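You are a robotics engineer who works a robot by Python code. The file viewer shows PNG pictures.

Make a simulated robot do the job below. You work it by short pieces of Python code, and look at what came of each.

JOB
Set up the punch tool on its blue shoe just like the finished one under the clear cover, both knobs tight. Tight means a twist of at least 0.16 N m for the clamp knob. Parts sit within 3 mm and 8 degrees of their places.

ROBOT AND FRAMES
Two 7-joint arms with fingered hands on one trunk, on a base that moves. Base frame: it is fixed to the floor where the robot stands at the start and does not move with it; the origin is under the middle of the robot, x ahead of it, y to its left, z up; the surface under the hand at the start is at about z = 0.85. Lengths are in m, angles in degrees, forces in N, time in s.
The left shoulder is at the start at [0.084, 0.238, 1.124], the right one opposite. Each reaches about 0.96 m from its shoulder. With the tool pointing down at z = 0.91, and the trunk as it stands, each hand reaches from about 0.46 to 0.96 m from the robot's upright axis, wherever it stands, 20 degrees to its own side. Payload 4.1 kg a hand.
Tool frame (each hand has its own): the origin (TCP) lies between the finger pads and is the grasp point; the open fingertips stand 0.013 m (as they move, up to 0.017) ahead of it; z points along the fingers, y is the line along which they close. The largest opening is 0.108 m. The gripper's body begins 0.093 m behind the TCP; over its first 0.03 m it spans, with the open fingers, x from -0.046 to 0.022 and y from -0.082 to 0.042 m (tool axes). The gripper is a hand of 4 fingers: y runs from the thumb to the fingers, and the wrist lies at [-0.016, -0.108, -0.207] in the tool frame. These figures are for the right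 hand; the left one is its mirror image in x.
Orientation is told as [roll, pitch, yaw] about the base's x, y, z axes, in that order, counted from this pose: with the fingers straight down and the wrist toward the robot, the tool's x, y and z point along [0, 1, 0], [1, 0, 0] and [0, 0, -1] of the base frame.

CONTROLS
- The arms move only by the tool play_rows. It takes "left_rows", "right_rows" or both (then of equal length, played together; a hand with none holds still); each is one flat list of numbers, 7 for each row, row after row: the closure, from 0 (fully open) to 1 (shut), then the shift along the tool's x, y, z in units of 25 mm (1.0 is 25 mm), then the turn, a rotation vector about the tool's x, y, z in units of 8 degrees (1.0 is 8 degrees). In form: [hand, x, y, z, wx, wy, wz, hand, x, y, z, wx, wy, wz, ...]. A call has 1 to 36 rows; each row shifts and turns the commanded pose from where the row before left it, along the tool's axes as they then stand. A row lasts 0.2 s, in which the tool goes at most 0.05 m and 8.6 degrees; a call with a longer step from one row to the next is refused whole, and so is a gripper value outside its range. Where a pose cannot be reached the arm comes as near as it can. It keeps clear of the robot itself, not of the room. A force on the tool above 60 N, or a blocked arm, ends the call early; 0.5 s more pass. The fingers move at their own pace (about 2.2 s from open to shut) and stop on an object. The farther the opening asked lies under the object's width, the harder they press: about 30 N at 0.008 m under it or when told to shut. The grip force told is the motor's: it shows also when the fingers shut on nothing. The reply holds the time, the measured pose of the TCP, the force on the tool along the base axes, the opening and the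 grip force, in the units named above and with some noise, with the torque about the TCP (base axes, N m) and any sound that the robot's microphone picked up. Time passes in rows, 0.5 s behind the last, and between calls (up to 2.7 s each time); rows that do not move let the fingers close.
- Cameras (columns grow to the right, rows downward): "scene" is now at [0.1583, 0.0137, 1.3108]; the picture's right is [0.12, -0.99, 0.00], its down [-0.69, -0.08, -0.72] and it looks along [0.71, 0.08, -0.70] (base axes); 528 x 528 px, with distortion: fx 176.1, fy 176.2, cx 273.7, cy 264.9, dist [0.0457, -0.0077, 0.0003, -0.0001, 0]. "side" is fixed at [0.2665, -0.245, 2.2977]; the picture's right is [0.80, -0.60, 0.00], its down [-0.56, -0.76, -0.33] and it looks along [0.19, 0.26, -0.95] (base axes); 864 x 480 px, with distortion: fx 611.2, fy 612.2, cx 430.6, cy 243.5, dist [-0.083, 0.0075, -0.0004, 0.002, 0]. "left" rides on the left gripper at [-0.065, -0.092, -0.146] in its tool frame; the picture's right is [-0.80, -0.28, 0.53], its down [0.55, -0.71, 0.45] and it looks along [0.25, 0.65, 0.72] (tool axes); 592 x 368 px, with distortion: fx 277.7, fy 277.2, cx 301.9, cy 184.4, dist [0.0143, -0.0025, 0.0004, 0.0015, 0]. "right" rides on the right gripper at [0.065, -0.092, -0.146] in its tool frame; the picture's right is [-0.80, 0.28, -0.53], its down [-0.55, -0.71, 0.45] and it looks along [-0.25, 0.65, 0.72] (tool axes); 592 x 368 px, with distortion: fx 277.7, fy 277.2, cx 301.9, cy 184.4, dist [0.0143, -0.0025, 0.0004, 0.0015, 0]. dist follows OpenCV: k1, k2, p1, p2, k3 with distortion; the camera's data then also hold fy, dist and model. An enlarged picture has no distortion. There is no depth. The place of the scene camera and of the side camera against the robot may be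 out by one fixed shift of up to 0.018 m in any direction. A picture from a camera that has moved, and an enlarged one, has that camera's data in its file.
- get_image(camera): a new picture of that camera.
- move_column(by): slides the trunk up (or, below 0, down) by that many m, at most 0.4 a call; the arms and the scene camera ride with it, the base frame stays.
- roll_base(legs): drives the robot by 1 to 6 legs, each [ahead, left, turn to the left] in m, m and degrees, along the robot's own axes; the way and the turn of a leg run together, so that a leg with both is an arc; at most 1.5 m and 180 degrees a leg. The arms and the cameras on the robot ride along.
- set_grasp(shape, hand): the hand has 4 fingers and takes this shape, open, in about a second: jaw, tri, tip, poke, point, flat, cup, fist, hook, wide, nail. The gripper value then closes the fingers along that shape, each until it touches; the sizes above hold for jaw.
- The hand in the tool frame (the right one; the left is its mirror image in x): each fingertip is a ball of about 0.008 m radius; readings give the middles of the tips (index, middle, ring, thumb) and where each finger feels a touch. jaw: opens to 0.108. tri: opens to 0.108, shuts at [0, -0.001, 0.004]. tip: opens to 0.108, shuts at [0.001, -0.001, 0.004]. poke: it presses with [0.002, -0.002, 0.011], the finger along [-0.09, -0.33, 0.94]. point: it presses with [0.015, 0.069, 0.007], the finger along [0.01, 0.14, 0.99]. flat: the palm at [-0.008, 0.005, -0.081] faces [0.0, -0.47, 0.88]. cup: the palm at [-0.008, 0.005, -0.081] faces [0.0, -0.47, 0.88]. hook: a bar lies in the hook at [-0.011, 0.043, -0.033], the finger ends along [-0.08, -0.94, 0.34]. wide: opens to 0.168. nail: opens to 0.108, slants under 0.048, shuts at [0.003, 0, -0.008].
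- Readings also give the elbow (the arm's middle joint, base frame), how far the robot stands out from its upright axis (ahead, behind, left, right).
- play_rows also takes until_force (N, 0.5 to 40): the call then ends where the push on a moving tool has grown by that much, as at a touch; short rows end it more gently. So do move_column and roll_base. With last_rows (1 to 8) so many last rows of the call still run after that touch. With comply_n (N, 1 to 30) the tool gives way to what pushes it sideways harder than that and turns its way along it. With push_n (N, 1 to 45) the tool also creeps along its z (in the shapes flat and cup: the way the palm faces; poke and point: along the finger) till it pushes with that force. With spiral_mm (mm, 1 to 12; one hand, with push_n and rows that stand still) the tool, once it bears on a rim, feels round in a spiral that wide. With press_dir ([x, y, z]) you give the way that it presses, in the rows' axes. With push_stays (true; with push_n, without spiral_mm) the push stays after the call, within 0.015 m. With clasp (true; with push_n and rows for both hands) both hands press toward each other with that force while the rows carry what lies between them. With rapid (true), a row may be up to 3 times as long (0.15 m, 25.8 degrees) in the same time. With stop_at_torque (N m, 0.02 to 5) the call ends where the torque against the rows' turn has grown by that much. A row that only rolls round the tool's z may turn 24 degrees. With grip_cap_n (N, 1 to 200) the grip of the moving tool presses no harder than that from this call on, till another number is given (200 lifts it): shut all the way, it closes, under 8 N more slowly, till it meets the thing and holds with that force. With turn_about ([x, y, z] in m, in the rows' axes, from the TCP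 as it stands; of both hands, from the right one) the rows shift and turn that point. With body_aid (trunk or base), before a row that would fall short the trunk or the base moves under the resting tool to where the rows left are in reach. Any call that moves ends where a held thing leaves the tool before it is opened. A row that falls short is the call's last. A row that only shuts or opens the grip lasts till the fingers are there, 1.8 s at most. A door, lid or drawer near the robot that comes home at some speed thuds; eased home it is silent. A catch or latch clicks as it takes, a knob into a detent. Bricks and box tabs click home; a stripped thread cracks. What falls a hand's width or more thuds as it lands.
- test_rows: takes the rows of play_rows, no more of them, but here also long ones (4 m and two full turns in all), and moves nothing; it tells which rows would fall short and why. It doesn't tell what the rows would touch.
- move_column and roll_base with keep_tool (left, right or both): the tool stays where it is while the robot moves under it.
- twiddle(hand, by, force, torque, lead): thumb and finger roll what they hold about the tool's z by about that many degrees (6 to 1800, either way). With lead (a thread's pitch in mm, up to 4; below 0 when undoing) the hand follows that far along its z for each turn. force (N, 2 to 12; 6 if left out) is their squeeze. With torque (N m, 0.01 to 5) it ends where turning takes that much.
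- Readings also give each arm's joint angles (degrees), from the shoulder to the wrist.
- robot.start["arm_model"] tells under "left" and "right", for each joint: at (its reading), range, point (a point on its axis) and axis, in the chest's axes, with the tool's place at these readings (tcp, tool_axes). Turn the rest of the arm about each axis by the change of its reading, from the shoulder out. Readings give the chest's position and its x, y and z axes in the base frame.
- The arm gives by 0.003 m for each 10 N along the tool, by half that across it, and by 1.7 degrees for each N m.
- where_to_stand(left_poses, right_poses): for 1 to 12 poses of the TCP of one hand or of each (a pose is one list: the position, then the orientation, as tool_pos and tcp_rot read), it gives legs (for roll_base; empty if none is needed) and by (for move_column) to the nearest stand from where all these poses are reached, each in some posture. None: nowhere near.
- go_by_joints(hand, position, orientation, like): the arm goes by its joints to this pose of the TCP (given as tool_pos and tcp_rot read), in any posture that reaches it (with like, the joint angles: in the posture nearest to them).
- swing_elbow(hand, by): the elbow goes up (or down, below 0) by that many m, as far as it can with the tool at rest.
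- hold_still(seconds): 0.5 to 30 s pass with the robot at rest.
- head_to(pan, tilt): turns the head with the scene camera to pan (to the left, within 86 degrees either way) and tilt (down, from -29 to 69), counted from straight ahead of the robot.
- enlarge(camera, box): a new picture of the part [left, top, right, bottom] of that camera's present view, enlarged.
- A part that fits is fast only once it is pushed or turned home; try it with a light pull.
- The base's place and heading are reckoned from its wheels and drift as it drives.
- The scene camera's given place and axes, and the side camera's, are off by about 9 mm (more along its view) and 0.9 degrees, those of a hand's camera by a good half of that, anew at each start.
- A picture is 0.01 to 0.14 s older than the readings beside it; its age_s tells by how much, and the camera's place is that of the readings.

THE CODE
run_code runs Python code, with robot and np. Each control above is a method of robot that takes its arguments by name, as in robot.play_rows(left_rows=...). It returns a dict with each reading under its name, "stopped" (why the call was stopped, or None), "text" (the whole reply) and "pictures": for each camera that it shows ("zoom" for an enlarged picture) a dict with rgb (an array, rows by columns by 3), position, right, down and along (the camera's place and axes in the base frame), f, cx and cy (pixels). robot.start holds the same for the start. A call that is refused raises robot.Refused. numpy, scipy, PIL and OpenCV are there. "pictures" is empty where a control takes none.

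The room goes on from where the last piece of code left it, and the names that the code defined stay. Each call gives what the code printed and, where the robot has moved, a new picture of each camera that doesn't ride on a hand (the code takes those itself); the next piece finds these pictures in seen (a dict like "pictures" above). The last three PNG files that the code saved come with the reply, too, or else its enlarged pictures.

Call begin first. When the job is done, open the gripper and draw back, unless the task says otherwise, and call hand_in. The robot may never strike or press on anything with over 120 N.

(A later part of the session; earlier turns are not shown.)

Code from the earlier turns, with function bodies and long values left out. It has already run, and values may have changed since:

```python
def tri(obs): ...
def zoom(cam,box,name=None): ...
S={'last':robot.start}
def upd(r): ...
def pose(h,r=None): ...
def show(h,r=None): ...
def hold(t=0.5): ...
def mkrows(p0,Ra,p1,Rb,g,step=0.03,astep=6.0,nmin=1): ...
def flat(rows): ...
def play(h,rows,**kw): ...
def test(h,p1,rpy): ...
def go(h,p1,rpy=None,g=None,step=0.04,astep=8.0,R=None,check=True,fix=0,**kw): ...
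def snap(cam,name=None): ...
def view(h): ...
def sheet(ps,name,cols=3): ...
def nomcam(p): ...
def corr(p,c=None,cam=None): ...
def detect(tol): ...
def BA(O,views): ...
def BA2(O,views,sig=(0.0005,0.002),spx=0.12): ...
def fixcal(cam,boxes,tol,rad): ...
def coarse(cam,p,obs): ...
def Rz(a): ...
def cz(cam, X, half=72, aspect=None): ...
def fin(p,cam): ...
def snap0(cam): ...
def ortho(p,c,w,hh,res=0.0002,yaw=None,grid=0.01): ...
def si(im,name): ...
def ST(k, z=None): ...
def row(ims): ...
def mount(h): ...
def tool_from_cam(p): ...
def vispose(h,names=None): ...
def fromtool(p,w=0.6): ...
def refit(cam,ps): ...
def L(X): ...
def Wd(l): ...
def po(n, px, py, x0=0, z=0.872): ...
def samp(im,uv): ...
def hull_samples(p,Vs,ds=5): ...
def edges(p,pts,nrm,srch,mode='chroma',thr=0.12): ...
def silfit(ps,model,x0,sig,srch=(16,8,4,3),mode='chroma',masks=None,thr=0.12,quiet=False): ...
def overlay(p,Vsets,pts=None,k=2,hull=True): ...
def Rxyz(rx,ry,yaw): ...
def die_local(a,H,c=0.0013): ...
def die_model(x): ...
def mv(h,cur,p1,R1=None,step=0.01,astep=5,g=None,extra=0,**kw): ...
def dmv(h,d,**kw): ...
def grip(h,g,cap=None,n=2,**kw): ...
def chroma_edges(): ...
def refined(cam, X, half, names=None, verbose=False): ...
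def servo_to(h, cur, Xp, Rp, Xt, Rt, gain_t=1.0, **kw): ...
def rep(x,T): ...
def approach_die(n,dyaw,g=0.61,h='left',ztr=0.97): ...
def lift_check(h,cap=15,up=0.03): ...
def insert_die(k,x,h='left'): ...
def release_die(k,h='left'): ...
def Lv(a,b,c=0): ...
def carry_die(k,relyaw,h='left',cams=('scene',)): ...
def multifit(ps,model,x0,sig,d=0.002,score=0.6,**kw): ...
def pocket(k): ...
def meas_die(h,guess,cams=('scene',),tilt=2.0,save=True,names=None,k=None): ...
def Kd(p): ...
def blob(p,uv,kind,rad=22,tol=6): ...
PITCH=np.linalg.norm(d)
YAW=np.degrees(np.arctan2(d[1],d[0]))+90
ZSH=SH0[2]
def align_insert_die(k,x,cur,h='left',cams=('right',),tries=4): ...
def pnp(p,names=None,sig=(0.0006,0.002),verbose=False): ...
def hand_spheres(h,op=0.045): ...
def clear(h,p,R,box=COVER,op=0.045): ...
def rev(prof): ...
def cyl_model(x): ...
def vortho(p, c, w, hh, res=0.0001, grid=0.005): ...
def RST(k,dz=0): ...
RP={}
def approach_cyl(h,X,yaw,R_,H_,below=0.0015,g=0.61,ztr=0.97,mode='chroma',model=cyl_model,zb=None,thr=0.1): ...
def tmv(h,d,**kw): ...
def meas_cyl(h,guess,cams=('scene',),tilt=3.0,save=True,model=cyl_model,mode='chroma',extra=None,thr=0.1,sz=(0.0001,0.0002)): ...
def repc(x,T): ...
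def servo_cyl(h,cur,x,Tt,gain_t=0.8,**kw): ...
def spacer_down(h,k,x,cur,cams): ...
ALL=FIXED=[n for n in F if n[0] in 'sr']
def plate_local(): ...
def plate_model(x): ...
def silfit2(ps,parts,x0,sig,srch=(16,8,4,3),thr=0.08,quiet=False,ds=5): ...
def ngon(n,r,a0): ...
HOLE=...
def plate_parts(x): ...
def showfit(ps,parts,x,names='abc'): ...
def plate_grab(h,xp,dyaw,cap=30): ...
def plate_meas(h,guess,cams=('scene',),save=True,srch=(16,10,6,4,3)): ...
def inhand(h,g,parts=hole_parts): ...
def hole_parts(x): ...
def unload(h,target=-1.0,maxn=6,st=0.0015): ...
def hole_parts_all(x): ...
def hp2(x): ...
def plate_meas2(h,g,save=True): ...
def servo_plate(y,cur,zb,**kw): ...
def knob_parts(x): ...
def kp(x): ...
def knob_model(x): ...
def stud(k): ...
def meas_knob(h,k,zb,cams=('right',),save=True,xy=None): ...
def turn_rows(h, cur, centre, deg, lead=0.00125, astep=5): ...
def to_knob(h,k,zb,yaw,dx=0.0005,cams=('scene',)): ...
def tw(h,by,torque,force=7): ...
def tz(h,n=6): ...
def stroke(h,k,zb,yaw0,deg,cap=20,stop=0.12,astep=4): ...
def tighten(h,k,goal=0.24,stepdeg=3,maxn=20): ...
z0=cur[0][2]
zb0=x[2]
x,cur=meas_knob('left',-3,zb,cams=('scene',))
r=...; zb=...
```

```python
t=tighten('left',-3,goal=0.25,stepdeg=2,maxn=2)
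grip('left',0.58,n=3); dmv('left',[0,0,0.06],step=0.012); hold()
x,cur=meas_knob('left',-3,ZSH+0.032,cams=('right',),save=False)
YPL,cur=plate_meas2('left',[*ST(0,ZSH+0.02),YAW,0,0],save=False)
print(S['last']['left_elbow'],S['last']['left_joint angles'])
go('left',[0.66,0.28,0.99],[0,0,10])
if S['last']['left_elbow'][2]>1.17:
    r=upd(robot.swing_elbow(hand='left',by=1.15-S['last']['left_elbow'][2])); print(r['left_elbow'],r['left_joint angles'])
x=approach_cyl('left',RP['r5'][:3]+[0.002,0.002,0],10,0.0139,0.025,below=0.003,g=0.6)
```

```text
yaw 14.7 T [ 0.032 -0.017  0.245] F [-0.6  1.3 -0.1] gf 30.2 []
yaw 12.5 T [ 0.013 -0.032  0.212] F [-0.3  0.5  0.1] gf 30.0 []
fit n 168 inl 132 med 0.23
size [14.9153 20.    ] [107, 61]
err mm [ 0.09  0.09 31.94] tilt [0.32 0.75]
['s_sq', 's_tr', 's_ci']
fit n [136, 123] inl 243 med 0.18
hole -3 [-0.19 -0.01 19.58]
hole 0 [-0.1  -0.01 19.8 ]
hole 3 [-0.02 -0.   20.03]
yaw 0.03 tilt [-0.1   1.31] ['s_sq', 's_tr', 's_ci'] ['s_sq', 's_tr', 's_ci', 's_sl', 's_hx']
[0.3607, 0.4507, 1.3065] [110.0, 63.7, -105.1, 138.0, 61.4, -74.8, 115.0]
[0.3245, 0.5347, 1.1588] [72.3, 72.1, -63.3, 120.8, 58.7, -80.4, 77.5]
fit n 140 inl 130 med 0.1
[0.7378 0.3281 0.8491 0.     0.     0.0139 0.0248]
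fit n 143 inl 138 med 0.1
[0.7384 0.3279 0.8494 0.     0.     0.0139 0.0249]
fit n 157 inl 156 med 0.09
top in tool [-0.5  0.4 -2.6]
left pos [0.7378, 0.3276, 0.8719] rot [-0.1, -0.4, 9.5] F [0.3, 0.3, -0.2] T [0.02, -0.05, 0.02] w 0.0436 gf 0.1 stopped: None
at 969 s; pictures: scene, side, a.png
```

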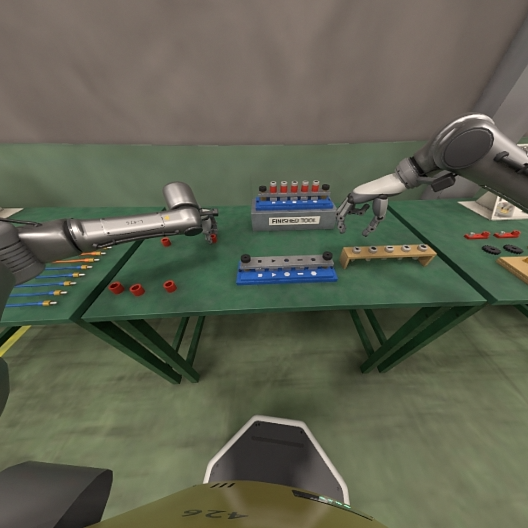

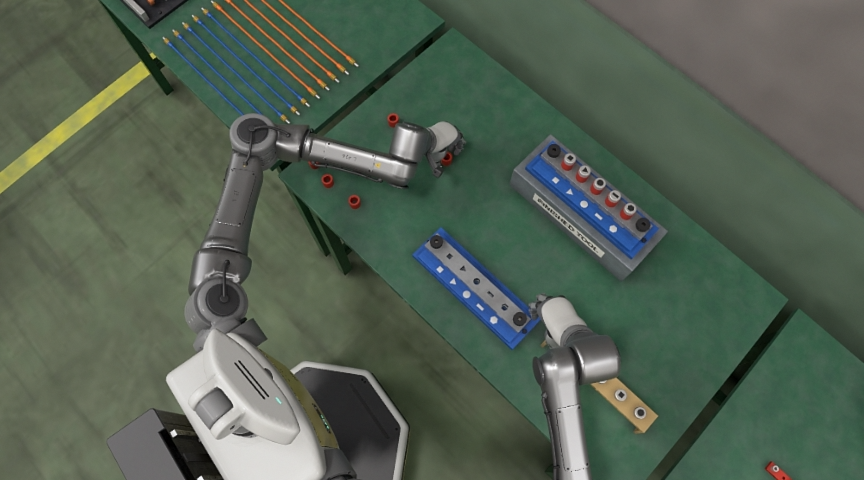

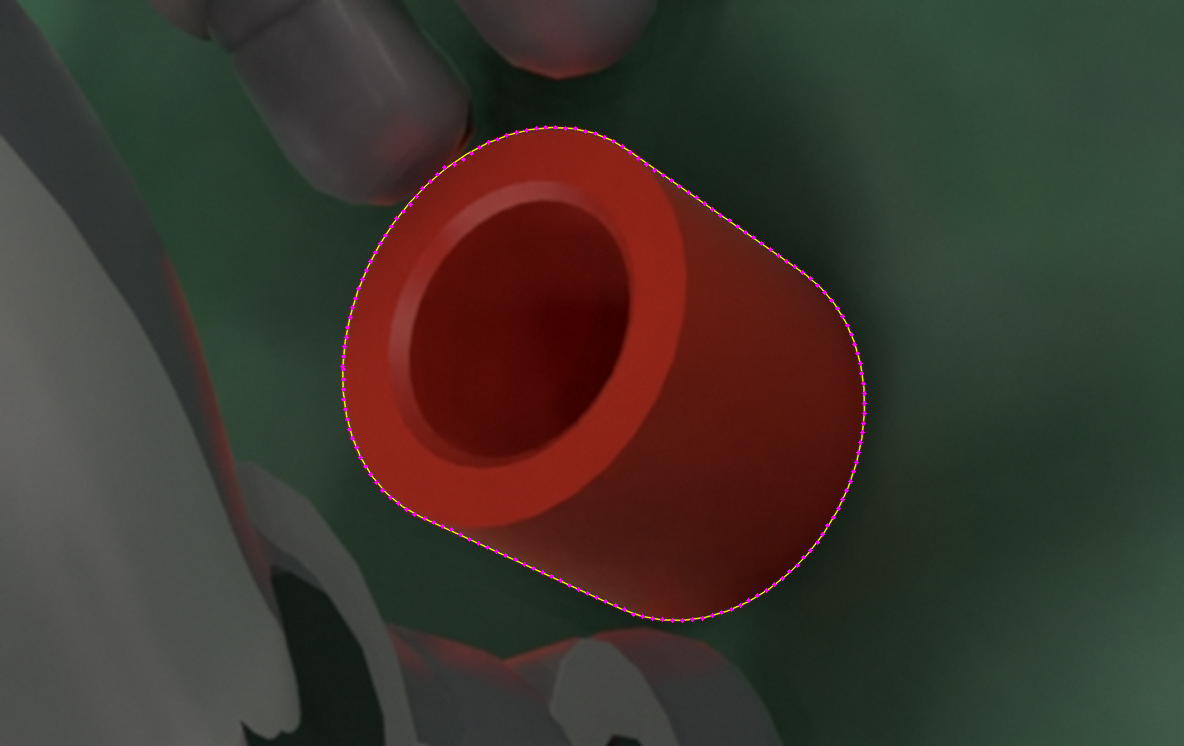

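```python
import inspect
show('left'); show('right')
```

```text
left pos [0.7378, 0.3276, 0.8719] rot [-0.1, -0.4, 9.5] F [0.3, 0.3, -0.2] T [0.02, -0.05, 0.02] w 0.0436 gf 0.1 stopped: None
right pos [0.611, -0.17, 1.0186] rot [0.0, 0.1, 70.1] F [-0.4, 0.5, 0.3] T [0.01, 0.0, -0.03] w 0.0432 gf 0.1 stopped: None
at 969 s; pictures: none, as the robot has not moved
```

```python
lift_check('left',cap=12,up=0.03)
p=snap('left'); print(type(p))
c=pose('left')
p=cz('left',c[0],68); si(p['rgb'],'a.png')
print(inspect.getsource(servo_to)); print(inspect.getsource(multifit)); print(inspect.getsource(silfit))
```

```text
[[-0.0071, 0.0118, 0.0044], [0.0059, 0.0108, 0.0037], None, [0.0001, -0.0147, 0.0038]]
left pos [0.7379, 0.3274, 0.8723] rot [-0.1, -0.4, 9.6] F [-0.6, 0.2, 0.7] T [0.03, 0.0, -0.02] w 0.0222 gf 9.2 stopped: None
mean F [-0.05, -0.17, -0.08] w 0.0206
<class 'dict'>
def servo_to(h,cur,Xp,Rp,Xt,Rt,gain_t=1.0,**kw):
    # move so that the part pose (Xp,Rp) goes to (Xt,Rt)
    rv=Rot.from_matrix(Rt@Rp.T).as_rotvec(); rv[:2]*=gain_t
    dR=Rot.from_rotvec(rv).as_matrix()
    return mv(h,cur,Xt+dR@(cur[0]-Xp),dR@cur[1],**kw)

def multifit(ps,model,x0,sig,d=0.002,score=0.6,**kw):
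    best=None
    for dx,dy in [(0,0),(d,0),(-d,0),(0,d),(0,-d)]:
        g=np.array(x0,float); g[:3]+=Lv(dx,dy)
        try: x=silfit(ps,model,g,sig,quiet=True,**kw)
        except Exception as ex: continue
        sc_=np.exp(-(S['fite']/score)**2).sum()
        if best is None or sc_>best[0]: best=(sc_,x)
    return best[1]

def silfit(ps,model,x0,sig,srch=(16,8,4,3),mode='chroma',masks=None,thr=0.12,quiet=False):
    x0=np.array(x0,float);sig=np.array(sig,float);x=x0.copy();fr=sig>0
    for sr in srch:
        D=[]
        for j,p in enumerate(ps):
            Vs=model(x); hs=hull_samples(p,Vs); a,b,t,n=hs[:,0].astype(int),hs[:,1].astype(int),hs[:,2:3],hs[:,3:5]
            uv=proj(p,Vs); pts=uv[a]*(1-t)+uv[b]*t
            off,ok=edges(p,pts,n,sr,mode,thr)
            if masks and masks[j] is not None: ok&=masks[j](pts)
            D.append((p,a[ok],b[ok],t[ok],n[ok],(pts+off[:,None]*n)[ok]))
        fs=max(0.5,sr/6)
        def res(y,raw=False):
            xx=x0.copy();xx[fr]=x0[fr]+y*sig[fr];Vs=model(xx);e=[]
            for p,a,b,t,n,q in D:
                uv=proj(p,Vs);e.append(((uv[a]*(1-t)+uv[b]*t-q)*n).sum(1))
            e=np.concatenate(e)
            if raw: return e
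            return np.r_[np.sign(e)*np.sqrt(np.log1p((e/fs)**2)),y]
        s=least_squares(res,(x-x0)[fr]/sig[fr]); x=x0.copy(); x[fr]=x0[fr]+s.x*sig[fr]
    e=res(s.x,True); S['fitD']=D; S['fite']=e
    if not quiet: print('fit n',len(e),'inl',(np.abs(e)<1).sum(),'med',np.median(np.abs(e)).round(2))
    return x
at 973 s; pictures: scene, side, a.png
```

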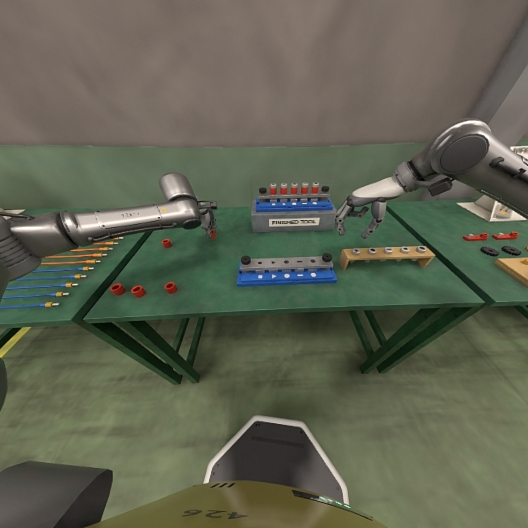

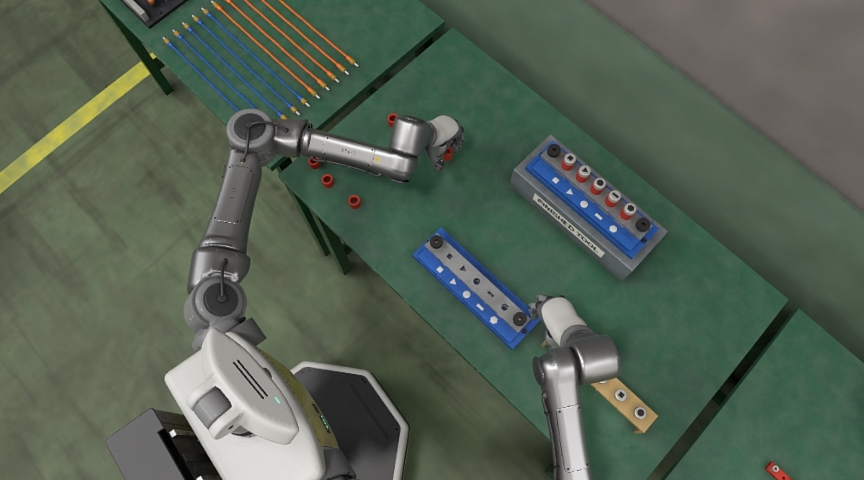

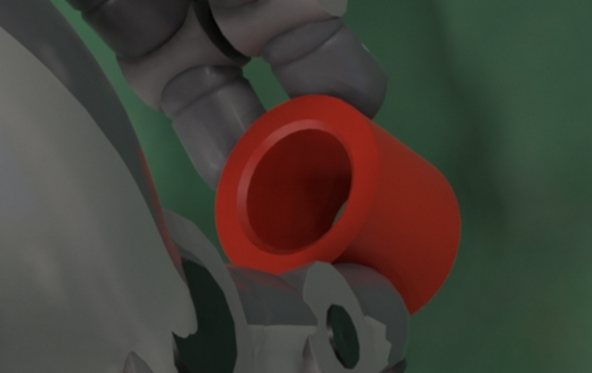

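```python
c=pose('left')
p=cz('left',c[0],68); cur=tool_from_cam(p)
RS,HS=0.0139,0.025
g0=np.r_[cur[0]+cur[1]@np.array([0,0,0.0224]),0,0,RS,HS]
x=multifit([p],cyl_model,g0,[.002,.002,.001,3,3,0,0],thr=0.1,srch=(20,12,6,4),mode='chroma')
x=silfit([p],cyl_model,x,[.002,.002,.001,3,3,0.0001,0.0002],thr=0.1)
print(x, 'bottom in tool',(cur[1].T@(x[:3]-cur[0])*1000).round(1))
si(overlay(p,[cyl_model(x)],S['fitD'][0][5]),'a.png')
go('left',[c[0][0],c[0][1],0.99],step=0.02); show('left')
```

```text
fit n 123 inl 113 med 0.1
[0.7375 0.3275 0.8789 0.6269 0.332  0.014  0.0249] bottom in tool [-0.1 -0.8 22.5]
left pos [0.7393, 0.3283, 0.9904] rot [-0.1, -0.4, 9.6] F [-0.2, 0.0, -0.4] T [0.01, 0.07, -0.02] w 0.0203 gf 12.6 stopped: None
at 975 s; pictures: scene, side, a.png
```

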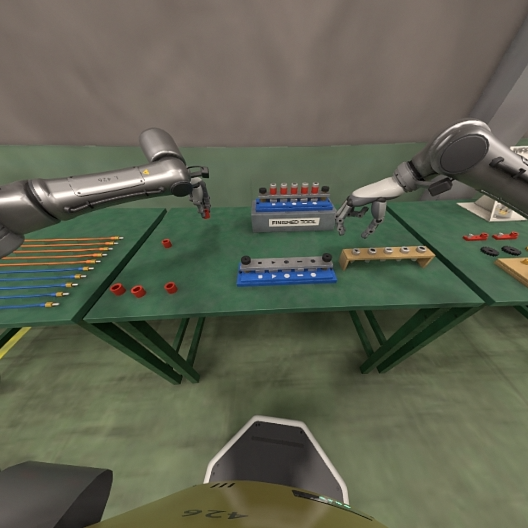

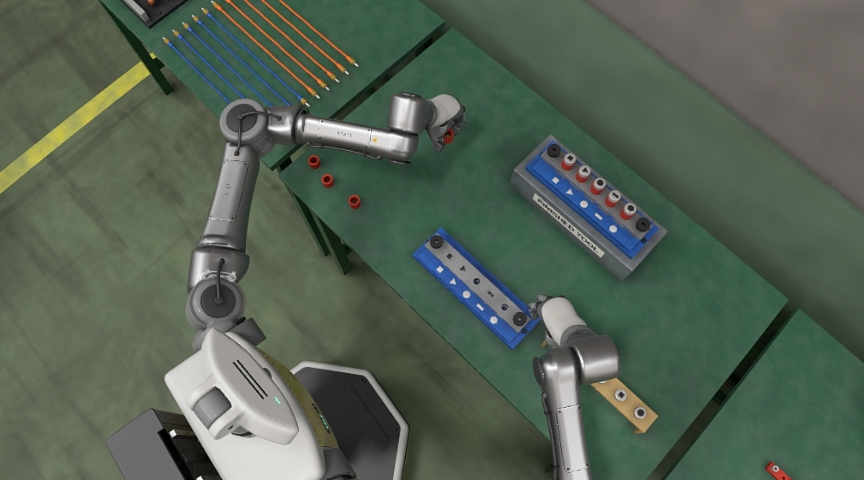

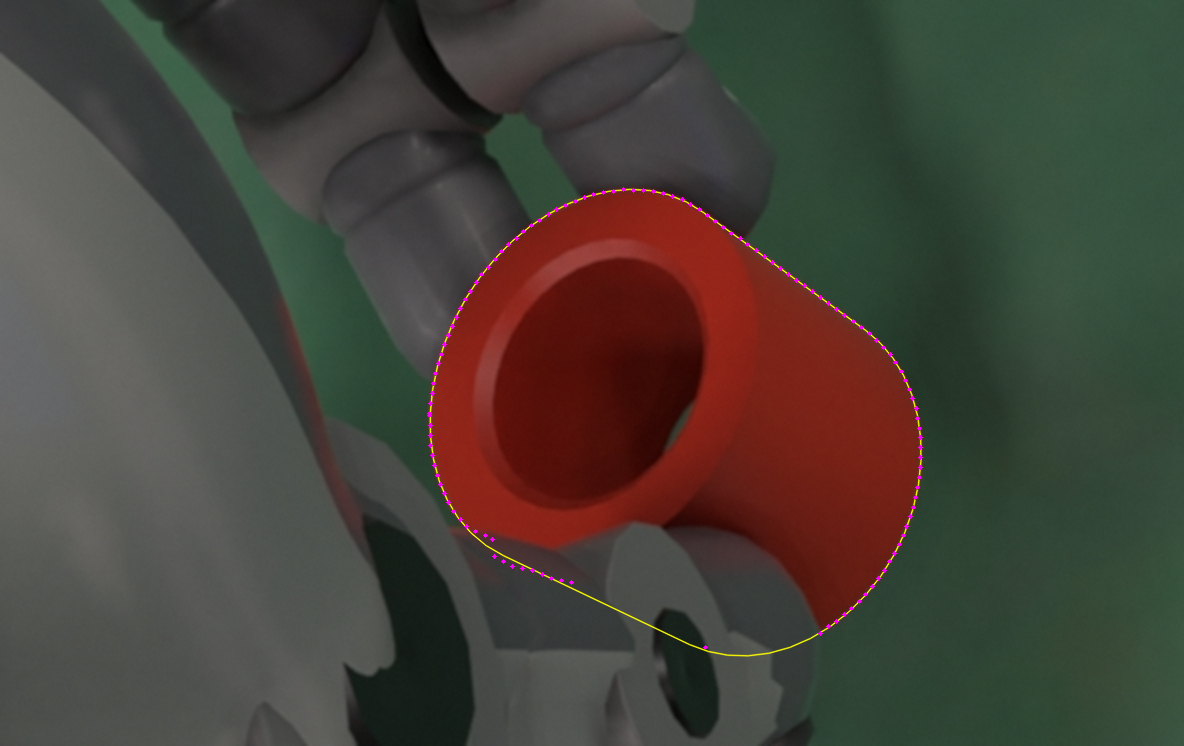

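```python
ZPL=ZSH+0.0318
def sleeve_over(k,h='left',cams=('right',)):
    T=ST(k,0); T[2]=ZPL
    print('T',T)
    go(h,[T[0],T[1],0.99],[0,0,YAW],step=0.03)
    go(h,[T[0],T[1],ZPL+0.0225+0.012],[0,0,YAW],step=0.01,until_force=4); show(h)
    c=pose(h); g0=np.r_[c[0]+c[1]@np.array([0,-0.0008,0.0225]),0,0,RS,HS]
    x,cur=meas_cyl(h,g0,cams=cams); repc(x,T); return x,cur,T
x,cur,T=sleeve_over(-2)
```

```text
T [0.5735 0.1001 0.9073]
left pos [0.5711, 0.1003, 0.9433] rot [0.0, 0.0, 8.3] F [0.1, 0.7, -1.3] T [-0.02, 0.02, 0.01] w 0.021 gf 11.9 stopped: None
fit n 198 inl 170 med 0.26
size [13.8916 24.8636] [115, 83]
err mm [-3.76 -1.08 14.5 ] tilt [0.34 0.96]
at 980 s; pictures: scene, side, a.png, b.png
```

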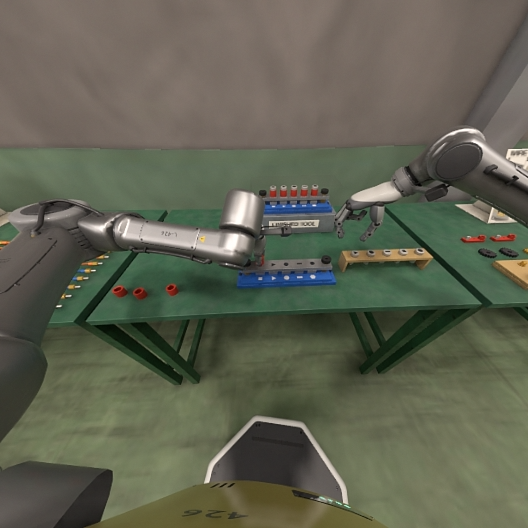

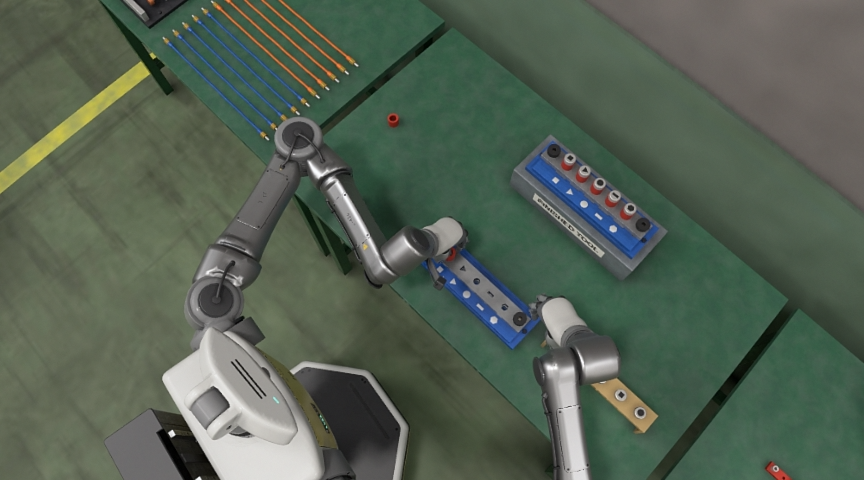

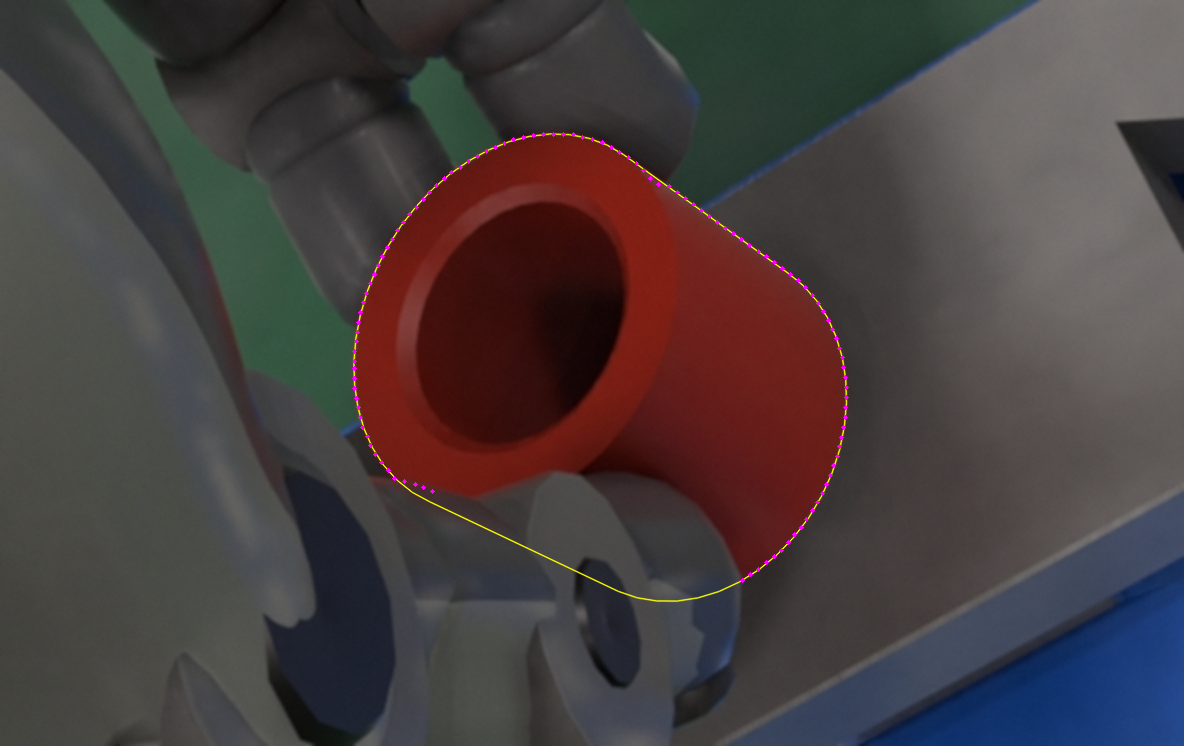

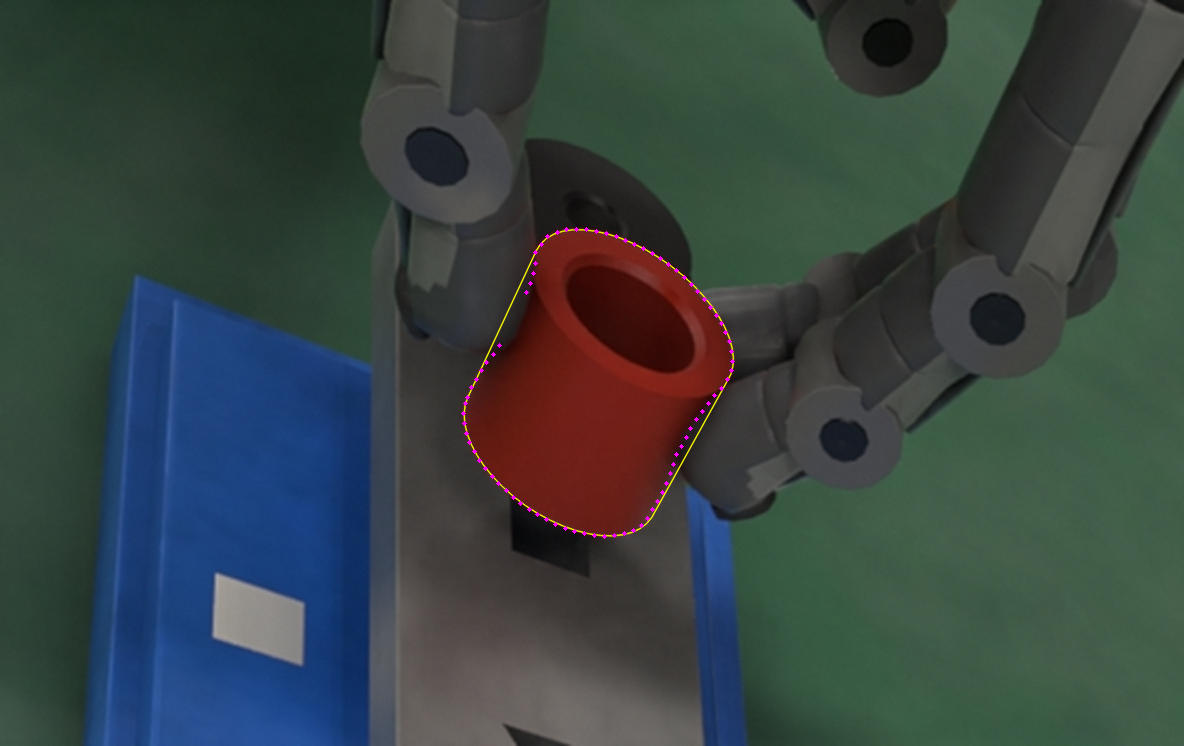

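```python
servo_cyl('left',cur,x,T+[0,0,0.004],step=0.004,extra=1,until_force=4); show('left')
x,cur=meas_cyl('left',np.r_[T+[0,0,0.004],0,0,RS,HS],cams=('right',)); repc(x,T)
print({k:np.round(v*1000,1).tolist() if len(v)<7 else len(v) for k,v in HOLE.items()})
```

```text
left pos [0.5739, 0.103, 0.9322] rot [0.0, -0.5, 8.4] F [0.3, -0.7, -0.6] T [-0.04, 0.01, -0.01] w 0.0214 gf 12.7 stopped: None
fit n 195 inl 170 med 0.23
size [13.9116 24.8851] [116, 79]
err mm [-0.4   0.85  3.42] tilt [0.37 0.71]
{-3: 48, -2: [[5.7, 5.7], [-5.7, 5.7], [-5.7, -5.7], [5.7, -5.7]], -1: [[0.0, -8.8], [7.6, 4.4], [-7.6, 4.4]], 0: 48, 1: [[3.2, 8.3], [-3.2, 8.3], [-3.2, -8.3], [3.2, -8.3]], 2: [[0.0, 8.4], [-7.3, 4.2], [-7.3, -4.2], [-0.0, -8.4], [7.3, -4.2], [7.3, 4.2]], 3: 48}
at 982 s; pictures: scene, side, a.png, b.png
```

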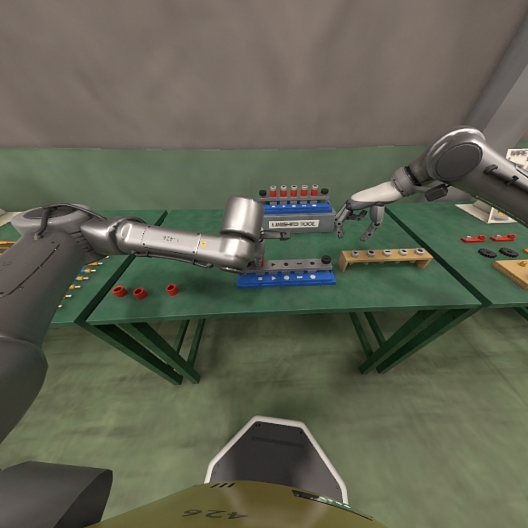

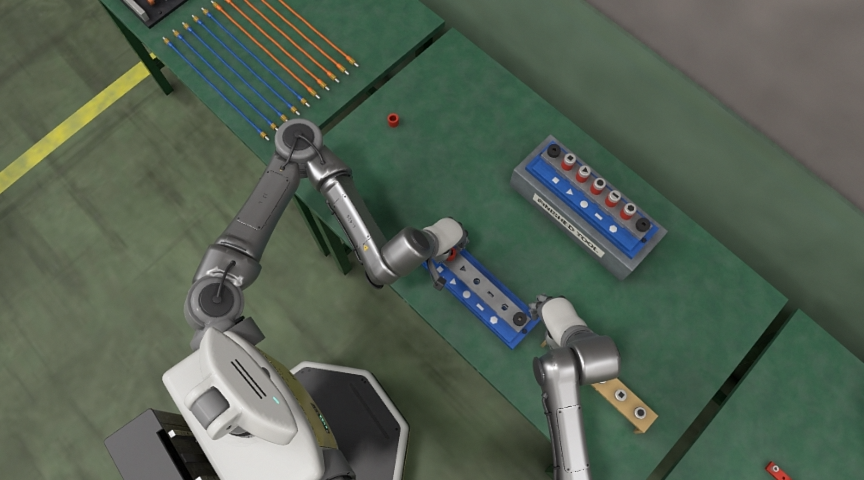

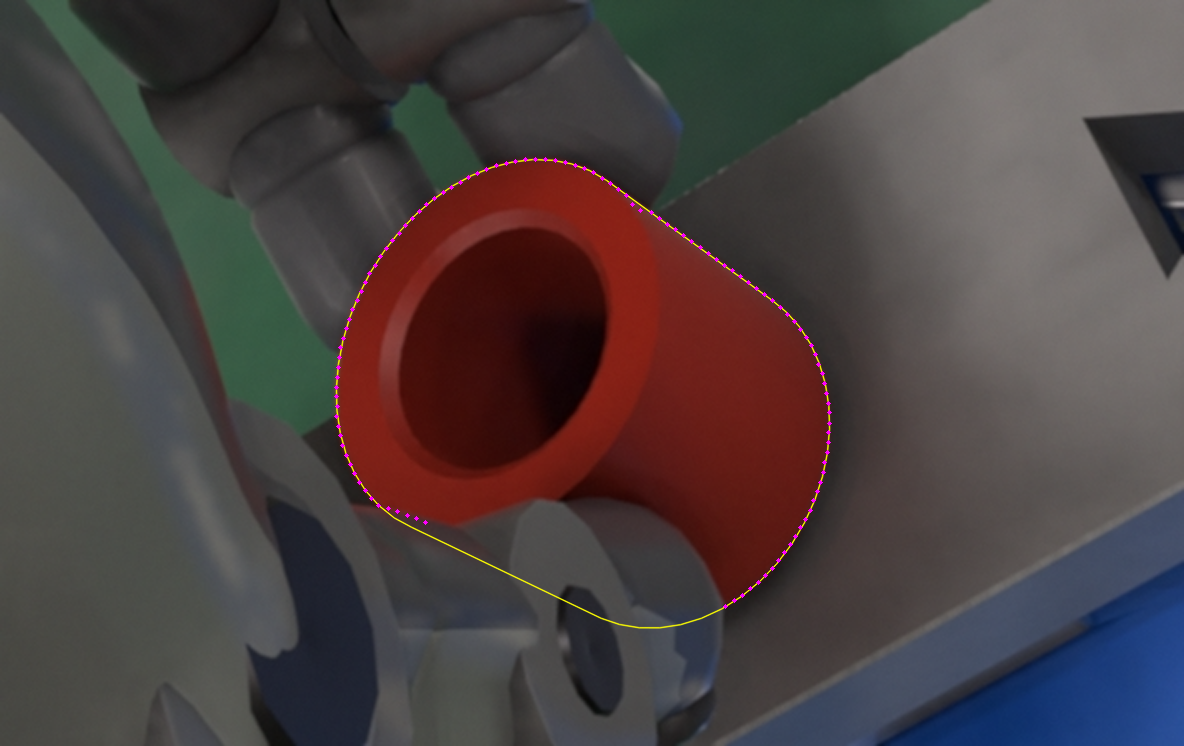

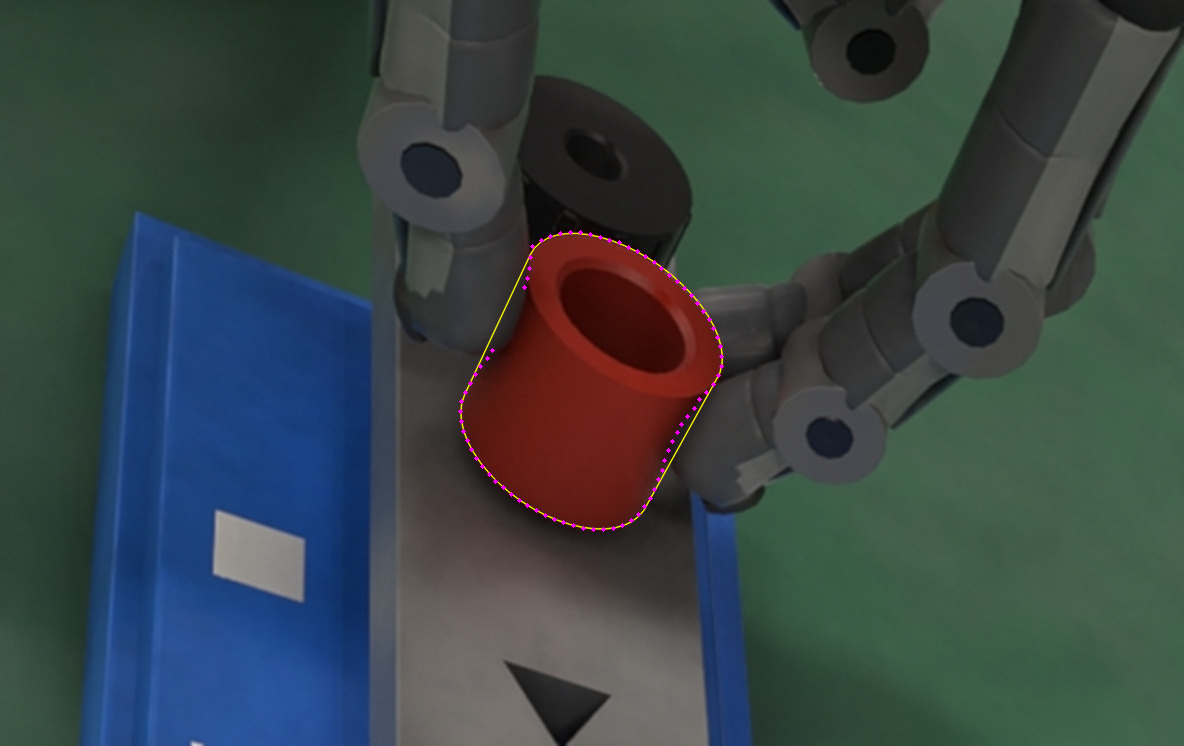

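```python
def holes_parts(x,ks=(-1,0,1,2)):
    Rm=Rz(x[3]); return [(np.c_[HOLE[k]+[0,-k*PITCH],np.zeros(len(HOLE[k]))]@Rm.T+x[:3],'dark') for k in ks]
g=np.r_[ST(0,ZPL),YAW]
ps_=[refined('left',ST(0.3,ZPL),170,ALL),refined('right',ST(0.5,ZPL),120,ALL)]
y=silfit2(ps_,holes_parts,g,[.002,.002,.002,1],srch=(6,4,3),ds=3); showfit(ps_,holes_parts,y)
print((Rz(YAW).T@(y[:3]-g[:3])*1000).round(2),y[3]-YAW,S['pnp_left'],S['pnp_right'])
for p in ps_:
    y1=silfit2([p],holes_parts,g,[.002,.002,0,1],srch=(6,4,3),ds=3); print((Rz(YAW).T@(y1[:3]-g[:3])*1000).round(2),y1[3]-YAW)
```

```text
fit n [175, 116] inl 285 med 0.18
[0.09 0.02 0.02] 0.07895767609042359 ['s_sq', 's_tr', 's_ci', 's_sl'] ['s_sq', 's_tr', 's_ci', 's_sl', 's_hx']
fit n [175] inl 173 med 0.17
[0.12 0.01 0.  ] 0.08043194590960567
fit n [116] inl 112 med 0.19
[0.02 0.05 0.  ] 0.07712031983985312
at 982 s; pictures: a.png, b.png
```

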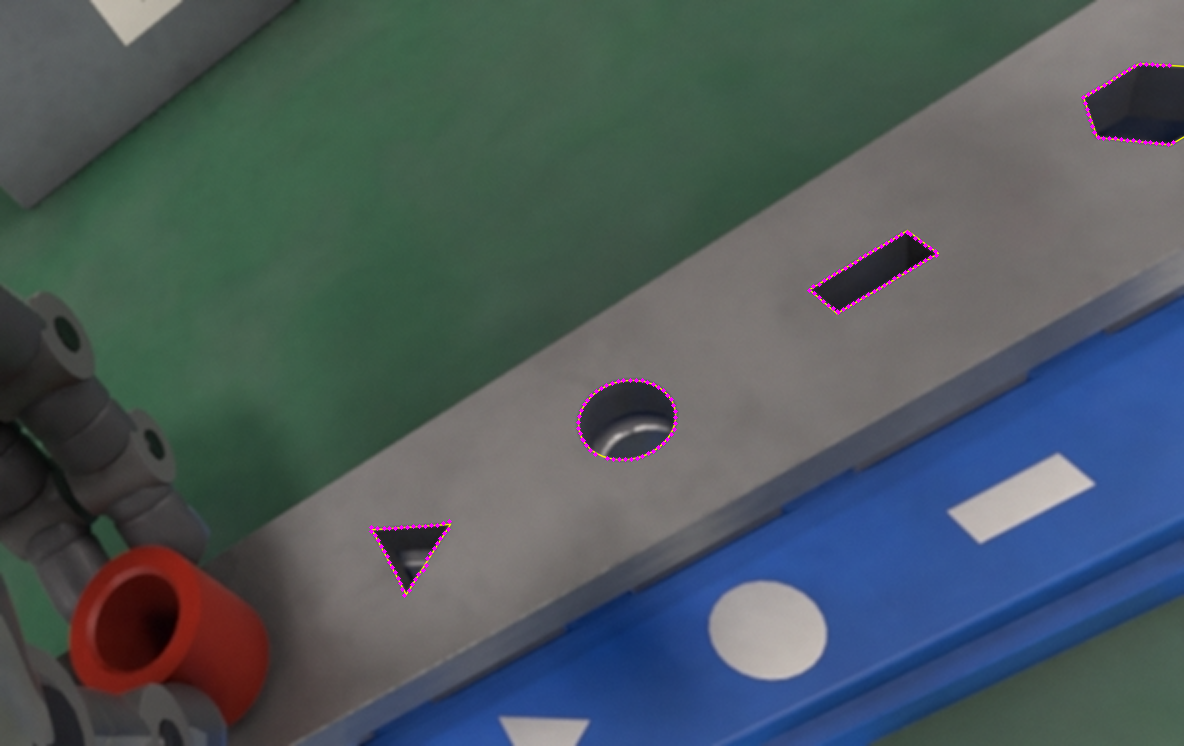

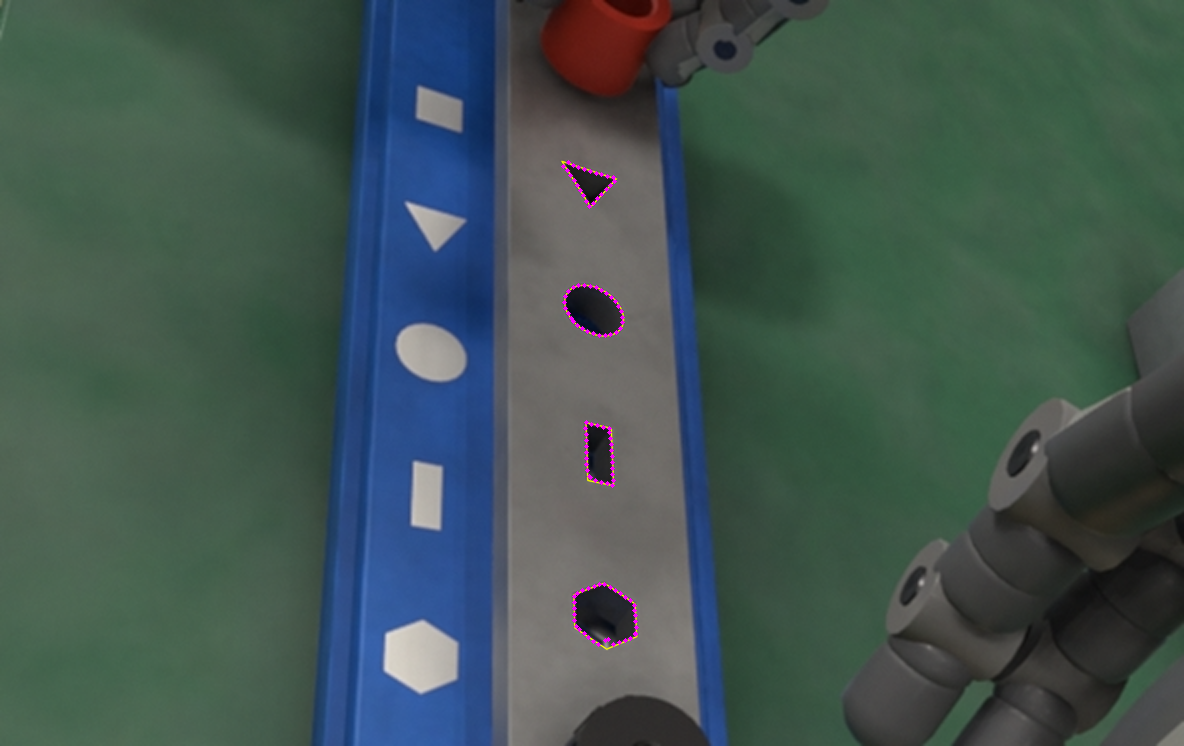

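```python
PLY=y.copy()
def HC(k,dz=0): return PLY[:3]+Rz(PLY[3])@[0,-k*PITCH,0]+[0,0,dz]
def sleeve_set(k,x,cur,h='left',cams=('right',),tol=0.0004):
    T=HC(k)
    for i in range(5):
        e=x[:3]-T
        if np.linalg.norm(e[:2])<tol and e[2]<0.0035: break
        r=servo_cyl(h,cur,x,T+[0,0,0.002 if e[2]<0.006 else 0.004],step=0.004,extra=1,until_force=4)
        if r['stopped']: print(r['stopped'])
        x,cur=meas_cyl(h,np.r_[T+[0,0,0.002 if e[2]<0.006 else 0.004],0,0,RS,HS],cams=cams); repc(x,T)
    r=mv(h,cur,cur[0]+[0,0,-(x[2]-T[2])-0.0015],step=0.001,until_force=2.5); print(r['stopped']); show(h)
    x,cur=meas_cyl(h,np.r_[T,0,0,RS,HS],cams=cams); repc(x,T)
    return x,cur
x,cur=sleeve_set(-2,x,cur)
```

```text
fit n 196 inl 163 med 0.27
size [13.9028 24.8641] [115, 81]
err mm [ 0.2  -0.21  1.83] tilt [ 0.47 -0.15]
None
left pos [0.5746, 0.1017, 0.9284] rot [-0.3, -0.8, 8.4] F [-0.4, 0.1, 2.2] T [-0.02, -0.03, 0.01] w 0.0212 gf 12.2 stopped: None
fit n 197 inl 166 med 0.32
size [13.9048 24.8225] [115, 82]
err mm [ 0.85 -0.1   0.36] tilt [ 0.61 -0.52]
at 984 s; pictures: scene, side, a.png, b.png
```

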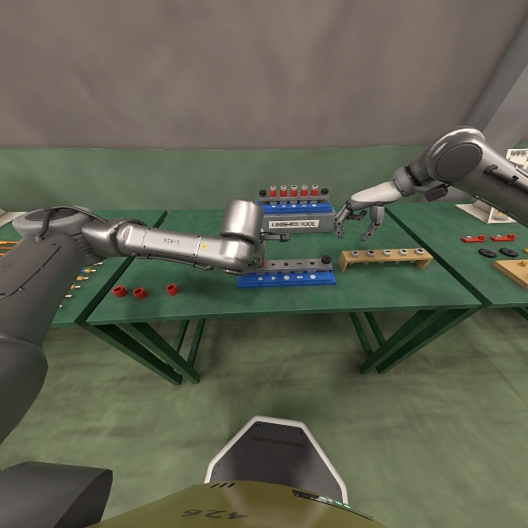

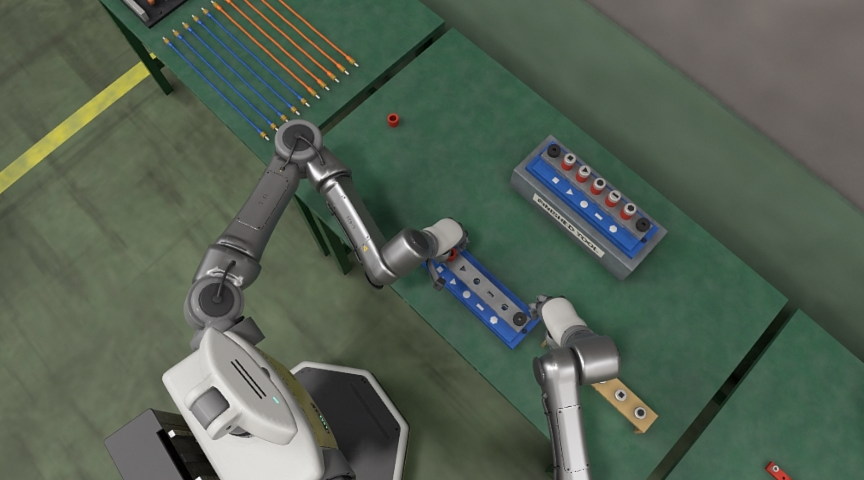

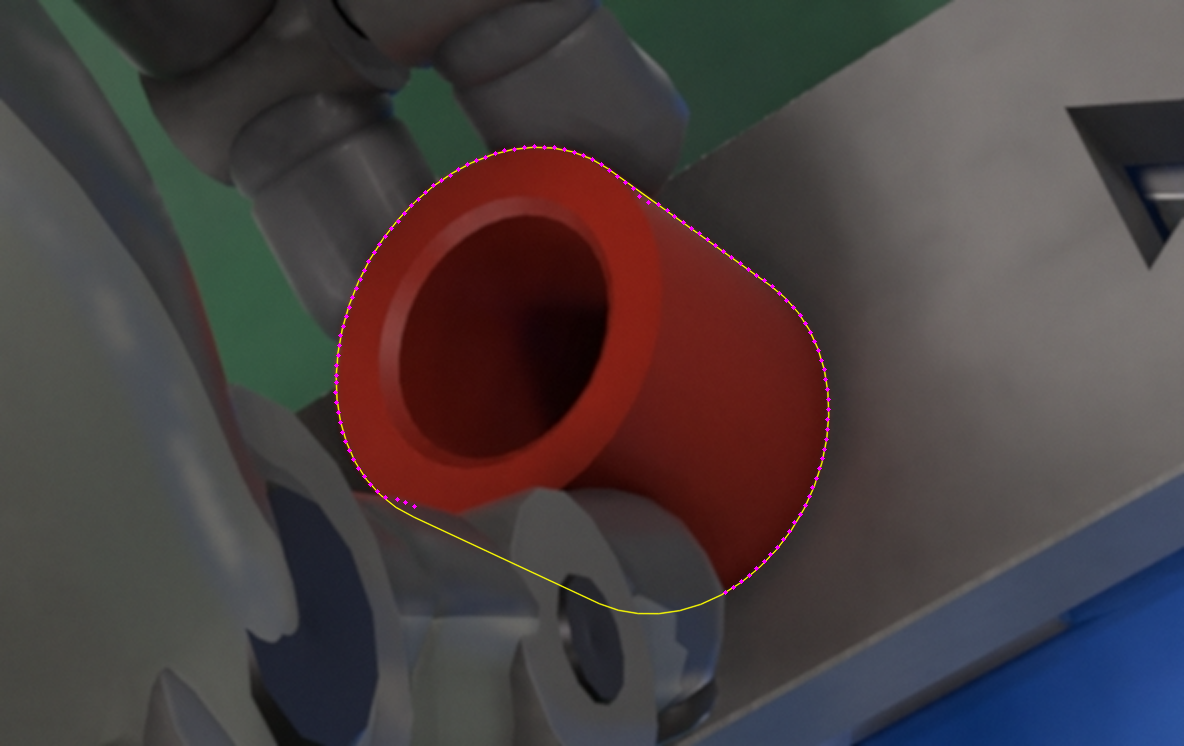

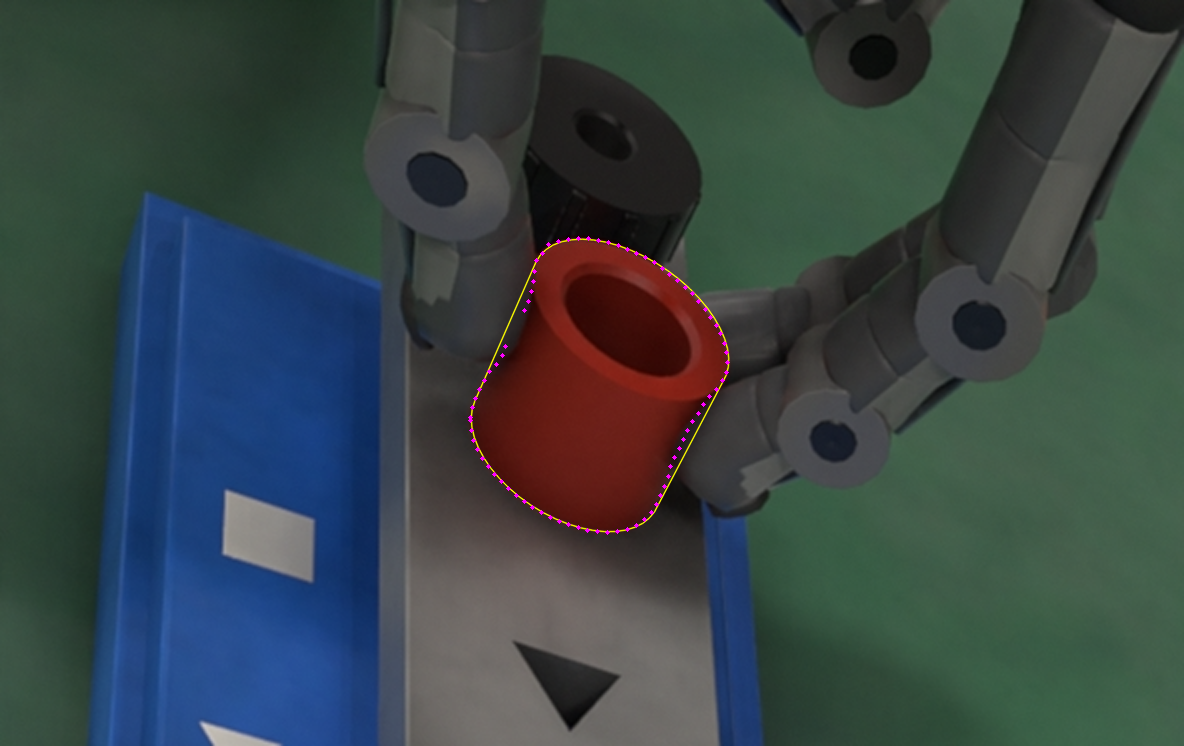

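```python
def sleeve_trim(k,x,cur,h='left',cams=('right',),tol=0.0004):
    T=HC(k)
    for i in range(3):
        e=x[:3]-T
        if np.linalg.norm(e[:2])<tol: break
        mv(h,cur,cur[0]-[e[0],e[1],0],step=0.001,extra=1); show(h)
        x,cur=meas_cyl(h,np.r_[T,0,0,RS,HS],cams=cams); repc(x,T)
    return x,cur
def sleeve_release(k,h='left',cams=('right',)):
    T=HC(k)
    grip(h,0.62,n=3); show(h)
    x,cur=meas_cyl(h,np.r_[T,0,0,RS,HS],cams=cams,tilt=0); repc(x,T); return x,cur
x,cur=sleeve_trim(-2,x,cur)
x,cur=sleeve_release(-2)
```

```text
left pos [0.5745, 0.1027, 0.9289] rot [-0.3, -0.8, 8.4] F [-0.1, -0.7, 2.9] T [-0.03, 0.0, -0.01] w 0.0212 gf 12.4 stopped: None
fit n 197 inl 167 med 0.3
size [13.8987 24.8172] [116, 81]
err mm [-0.08  0.39  0.4 ] tilt [ 0.64 -0.62]
left pos [0.5745, 0.1024, 0.9288] rot [-0.3, -0.8, 8.4] F [0.5, 1.0, 2.6] T [0.01, 0.03, 0.0] w 0.0212 gf 12.6 stopped: None
fit n 196 inl 168 med 0.28
size [13.9051 24.8129] [115, 81]
err mm [-0.08  0.27  0.34] tilt [ 0.58 -0.48]
left pos [0.5749, 0.1016, 0.9289] rot [-0.3, -0.7, 8.4] F [-0.6, 0.8, -0.2] T [0.03, -0.04, 0.0] w 0.0418 gf 0.1 stopped: None
fit n 234 inl 208 med 0.27
size [13.8634 24.7375] [149, 85]
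err mm [-0.51 -0.55  0.66] tilt [0. 0.]
at 988 s; pictures: scene, side, a.png, b.png
```

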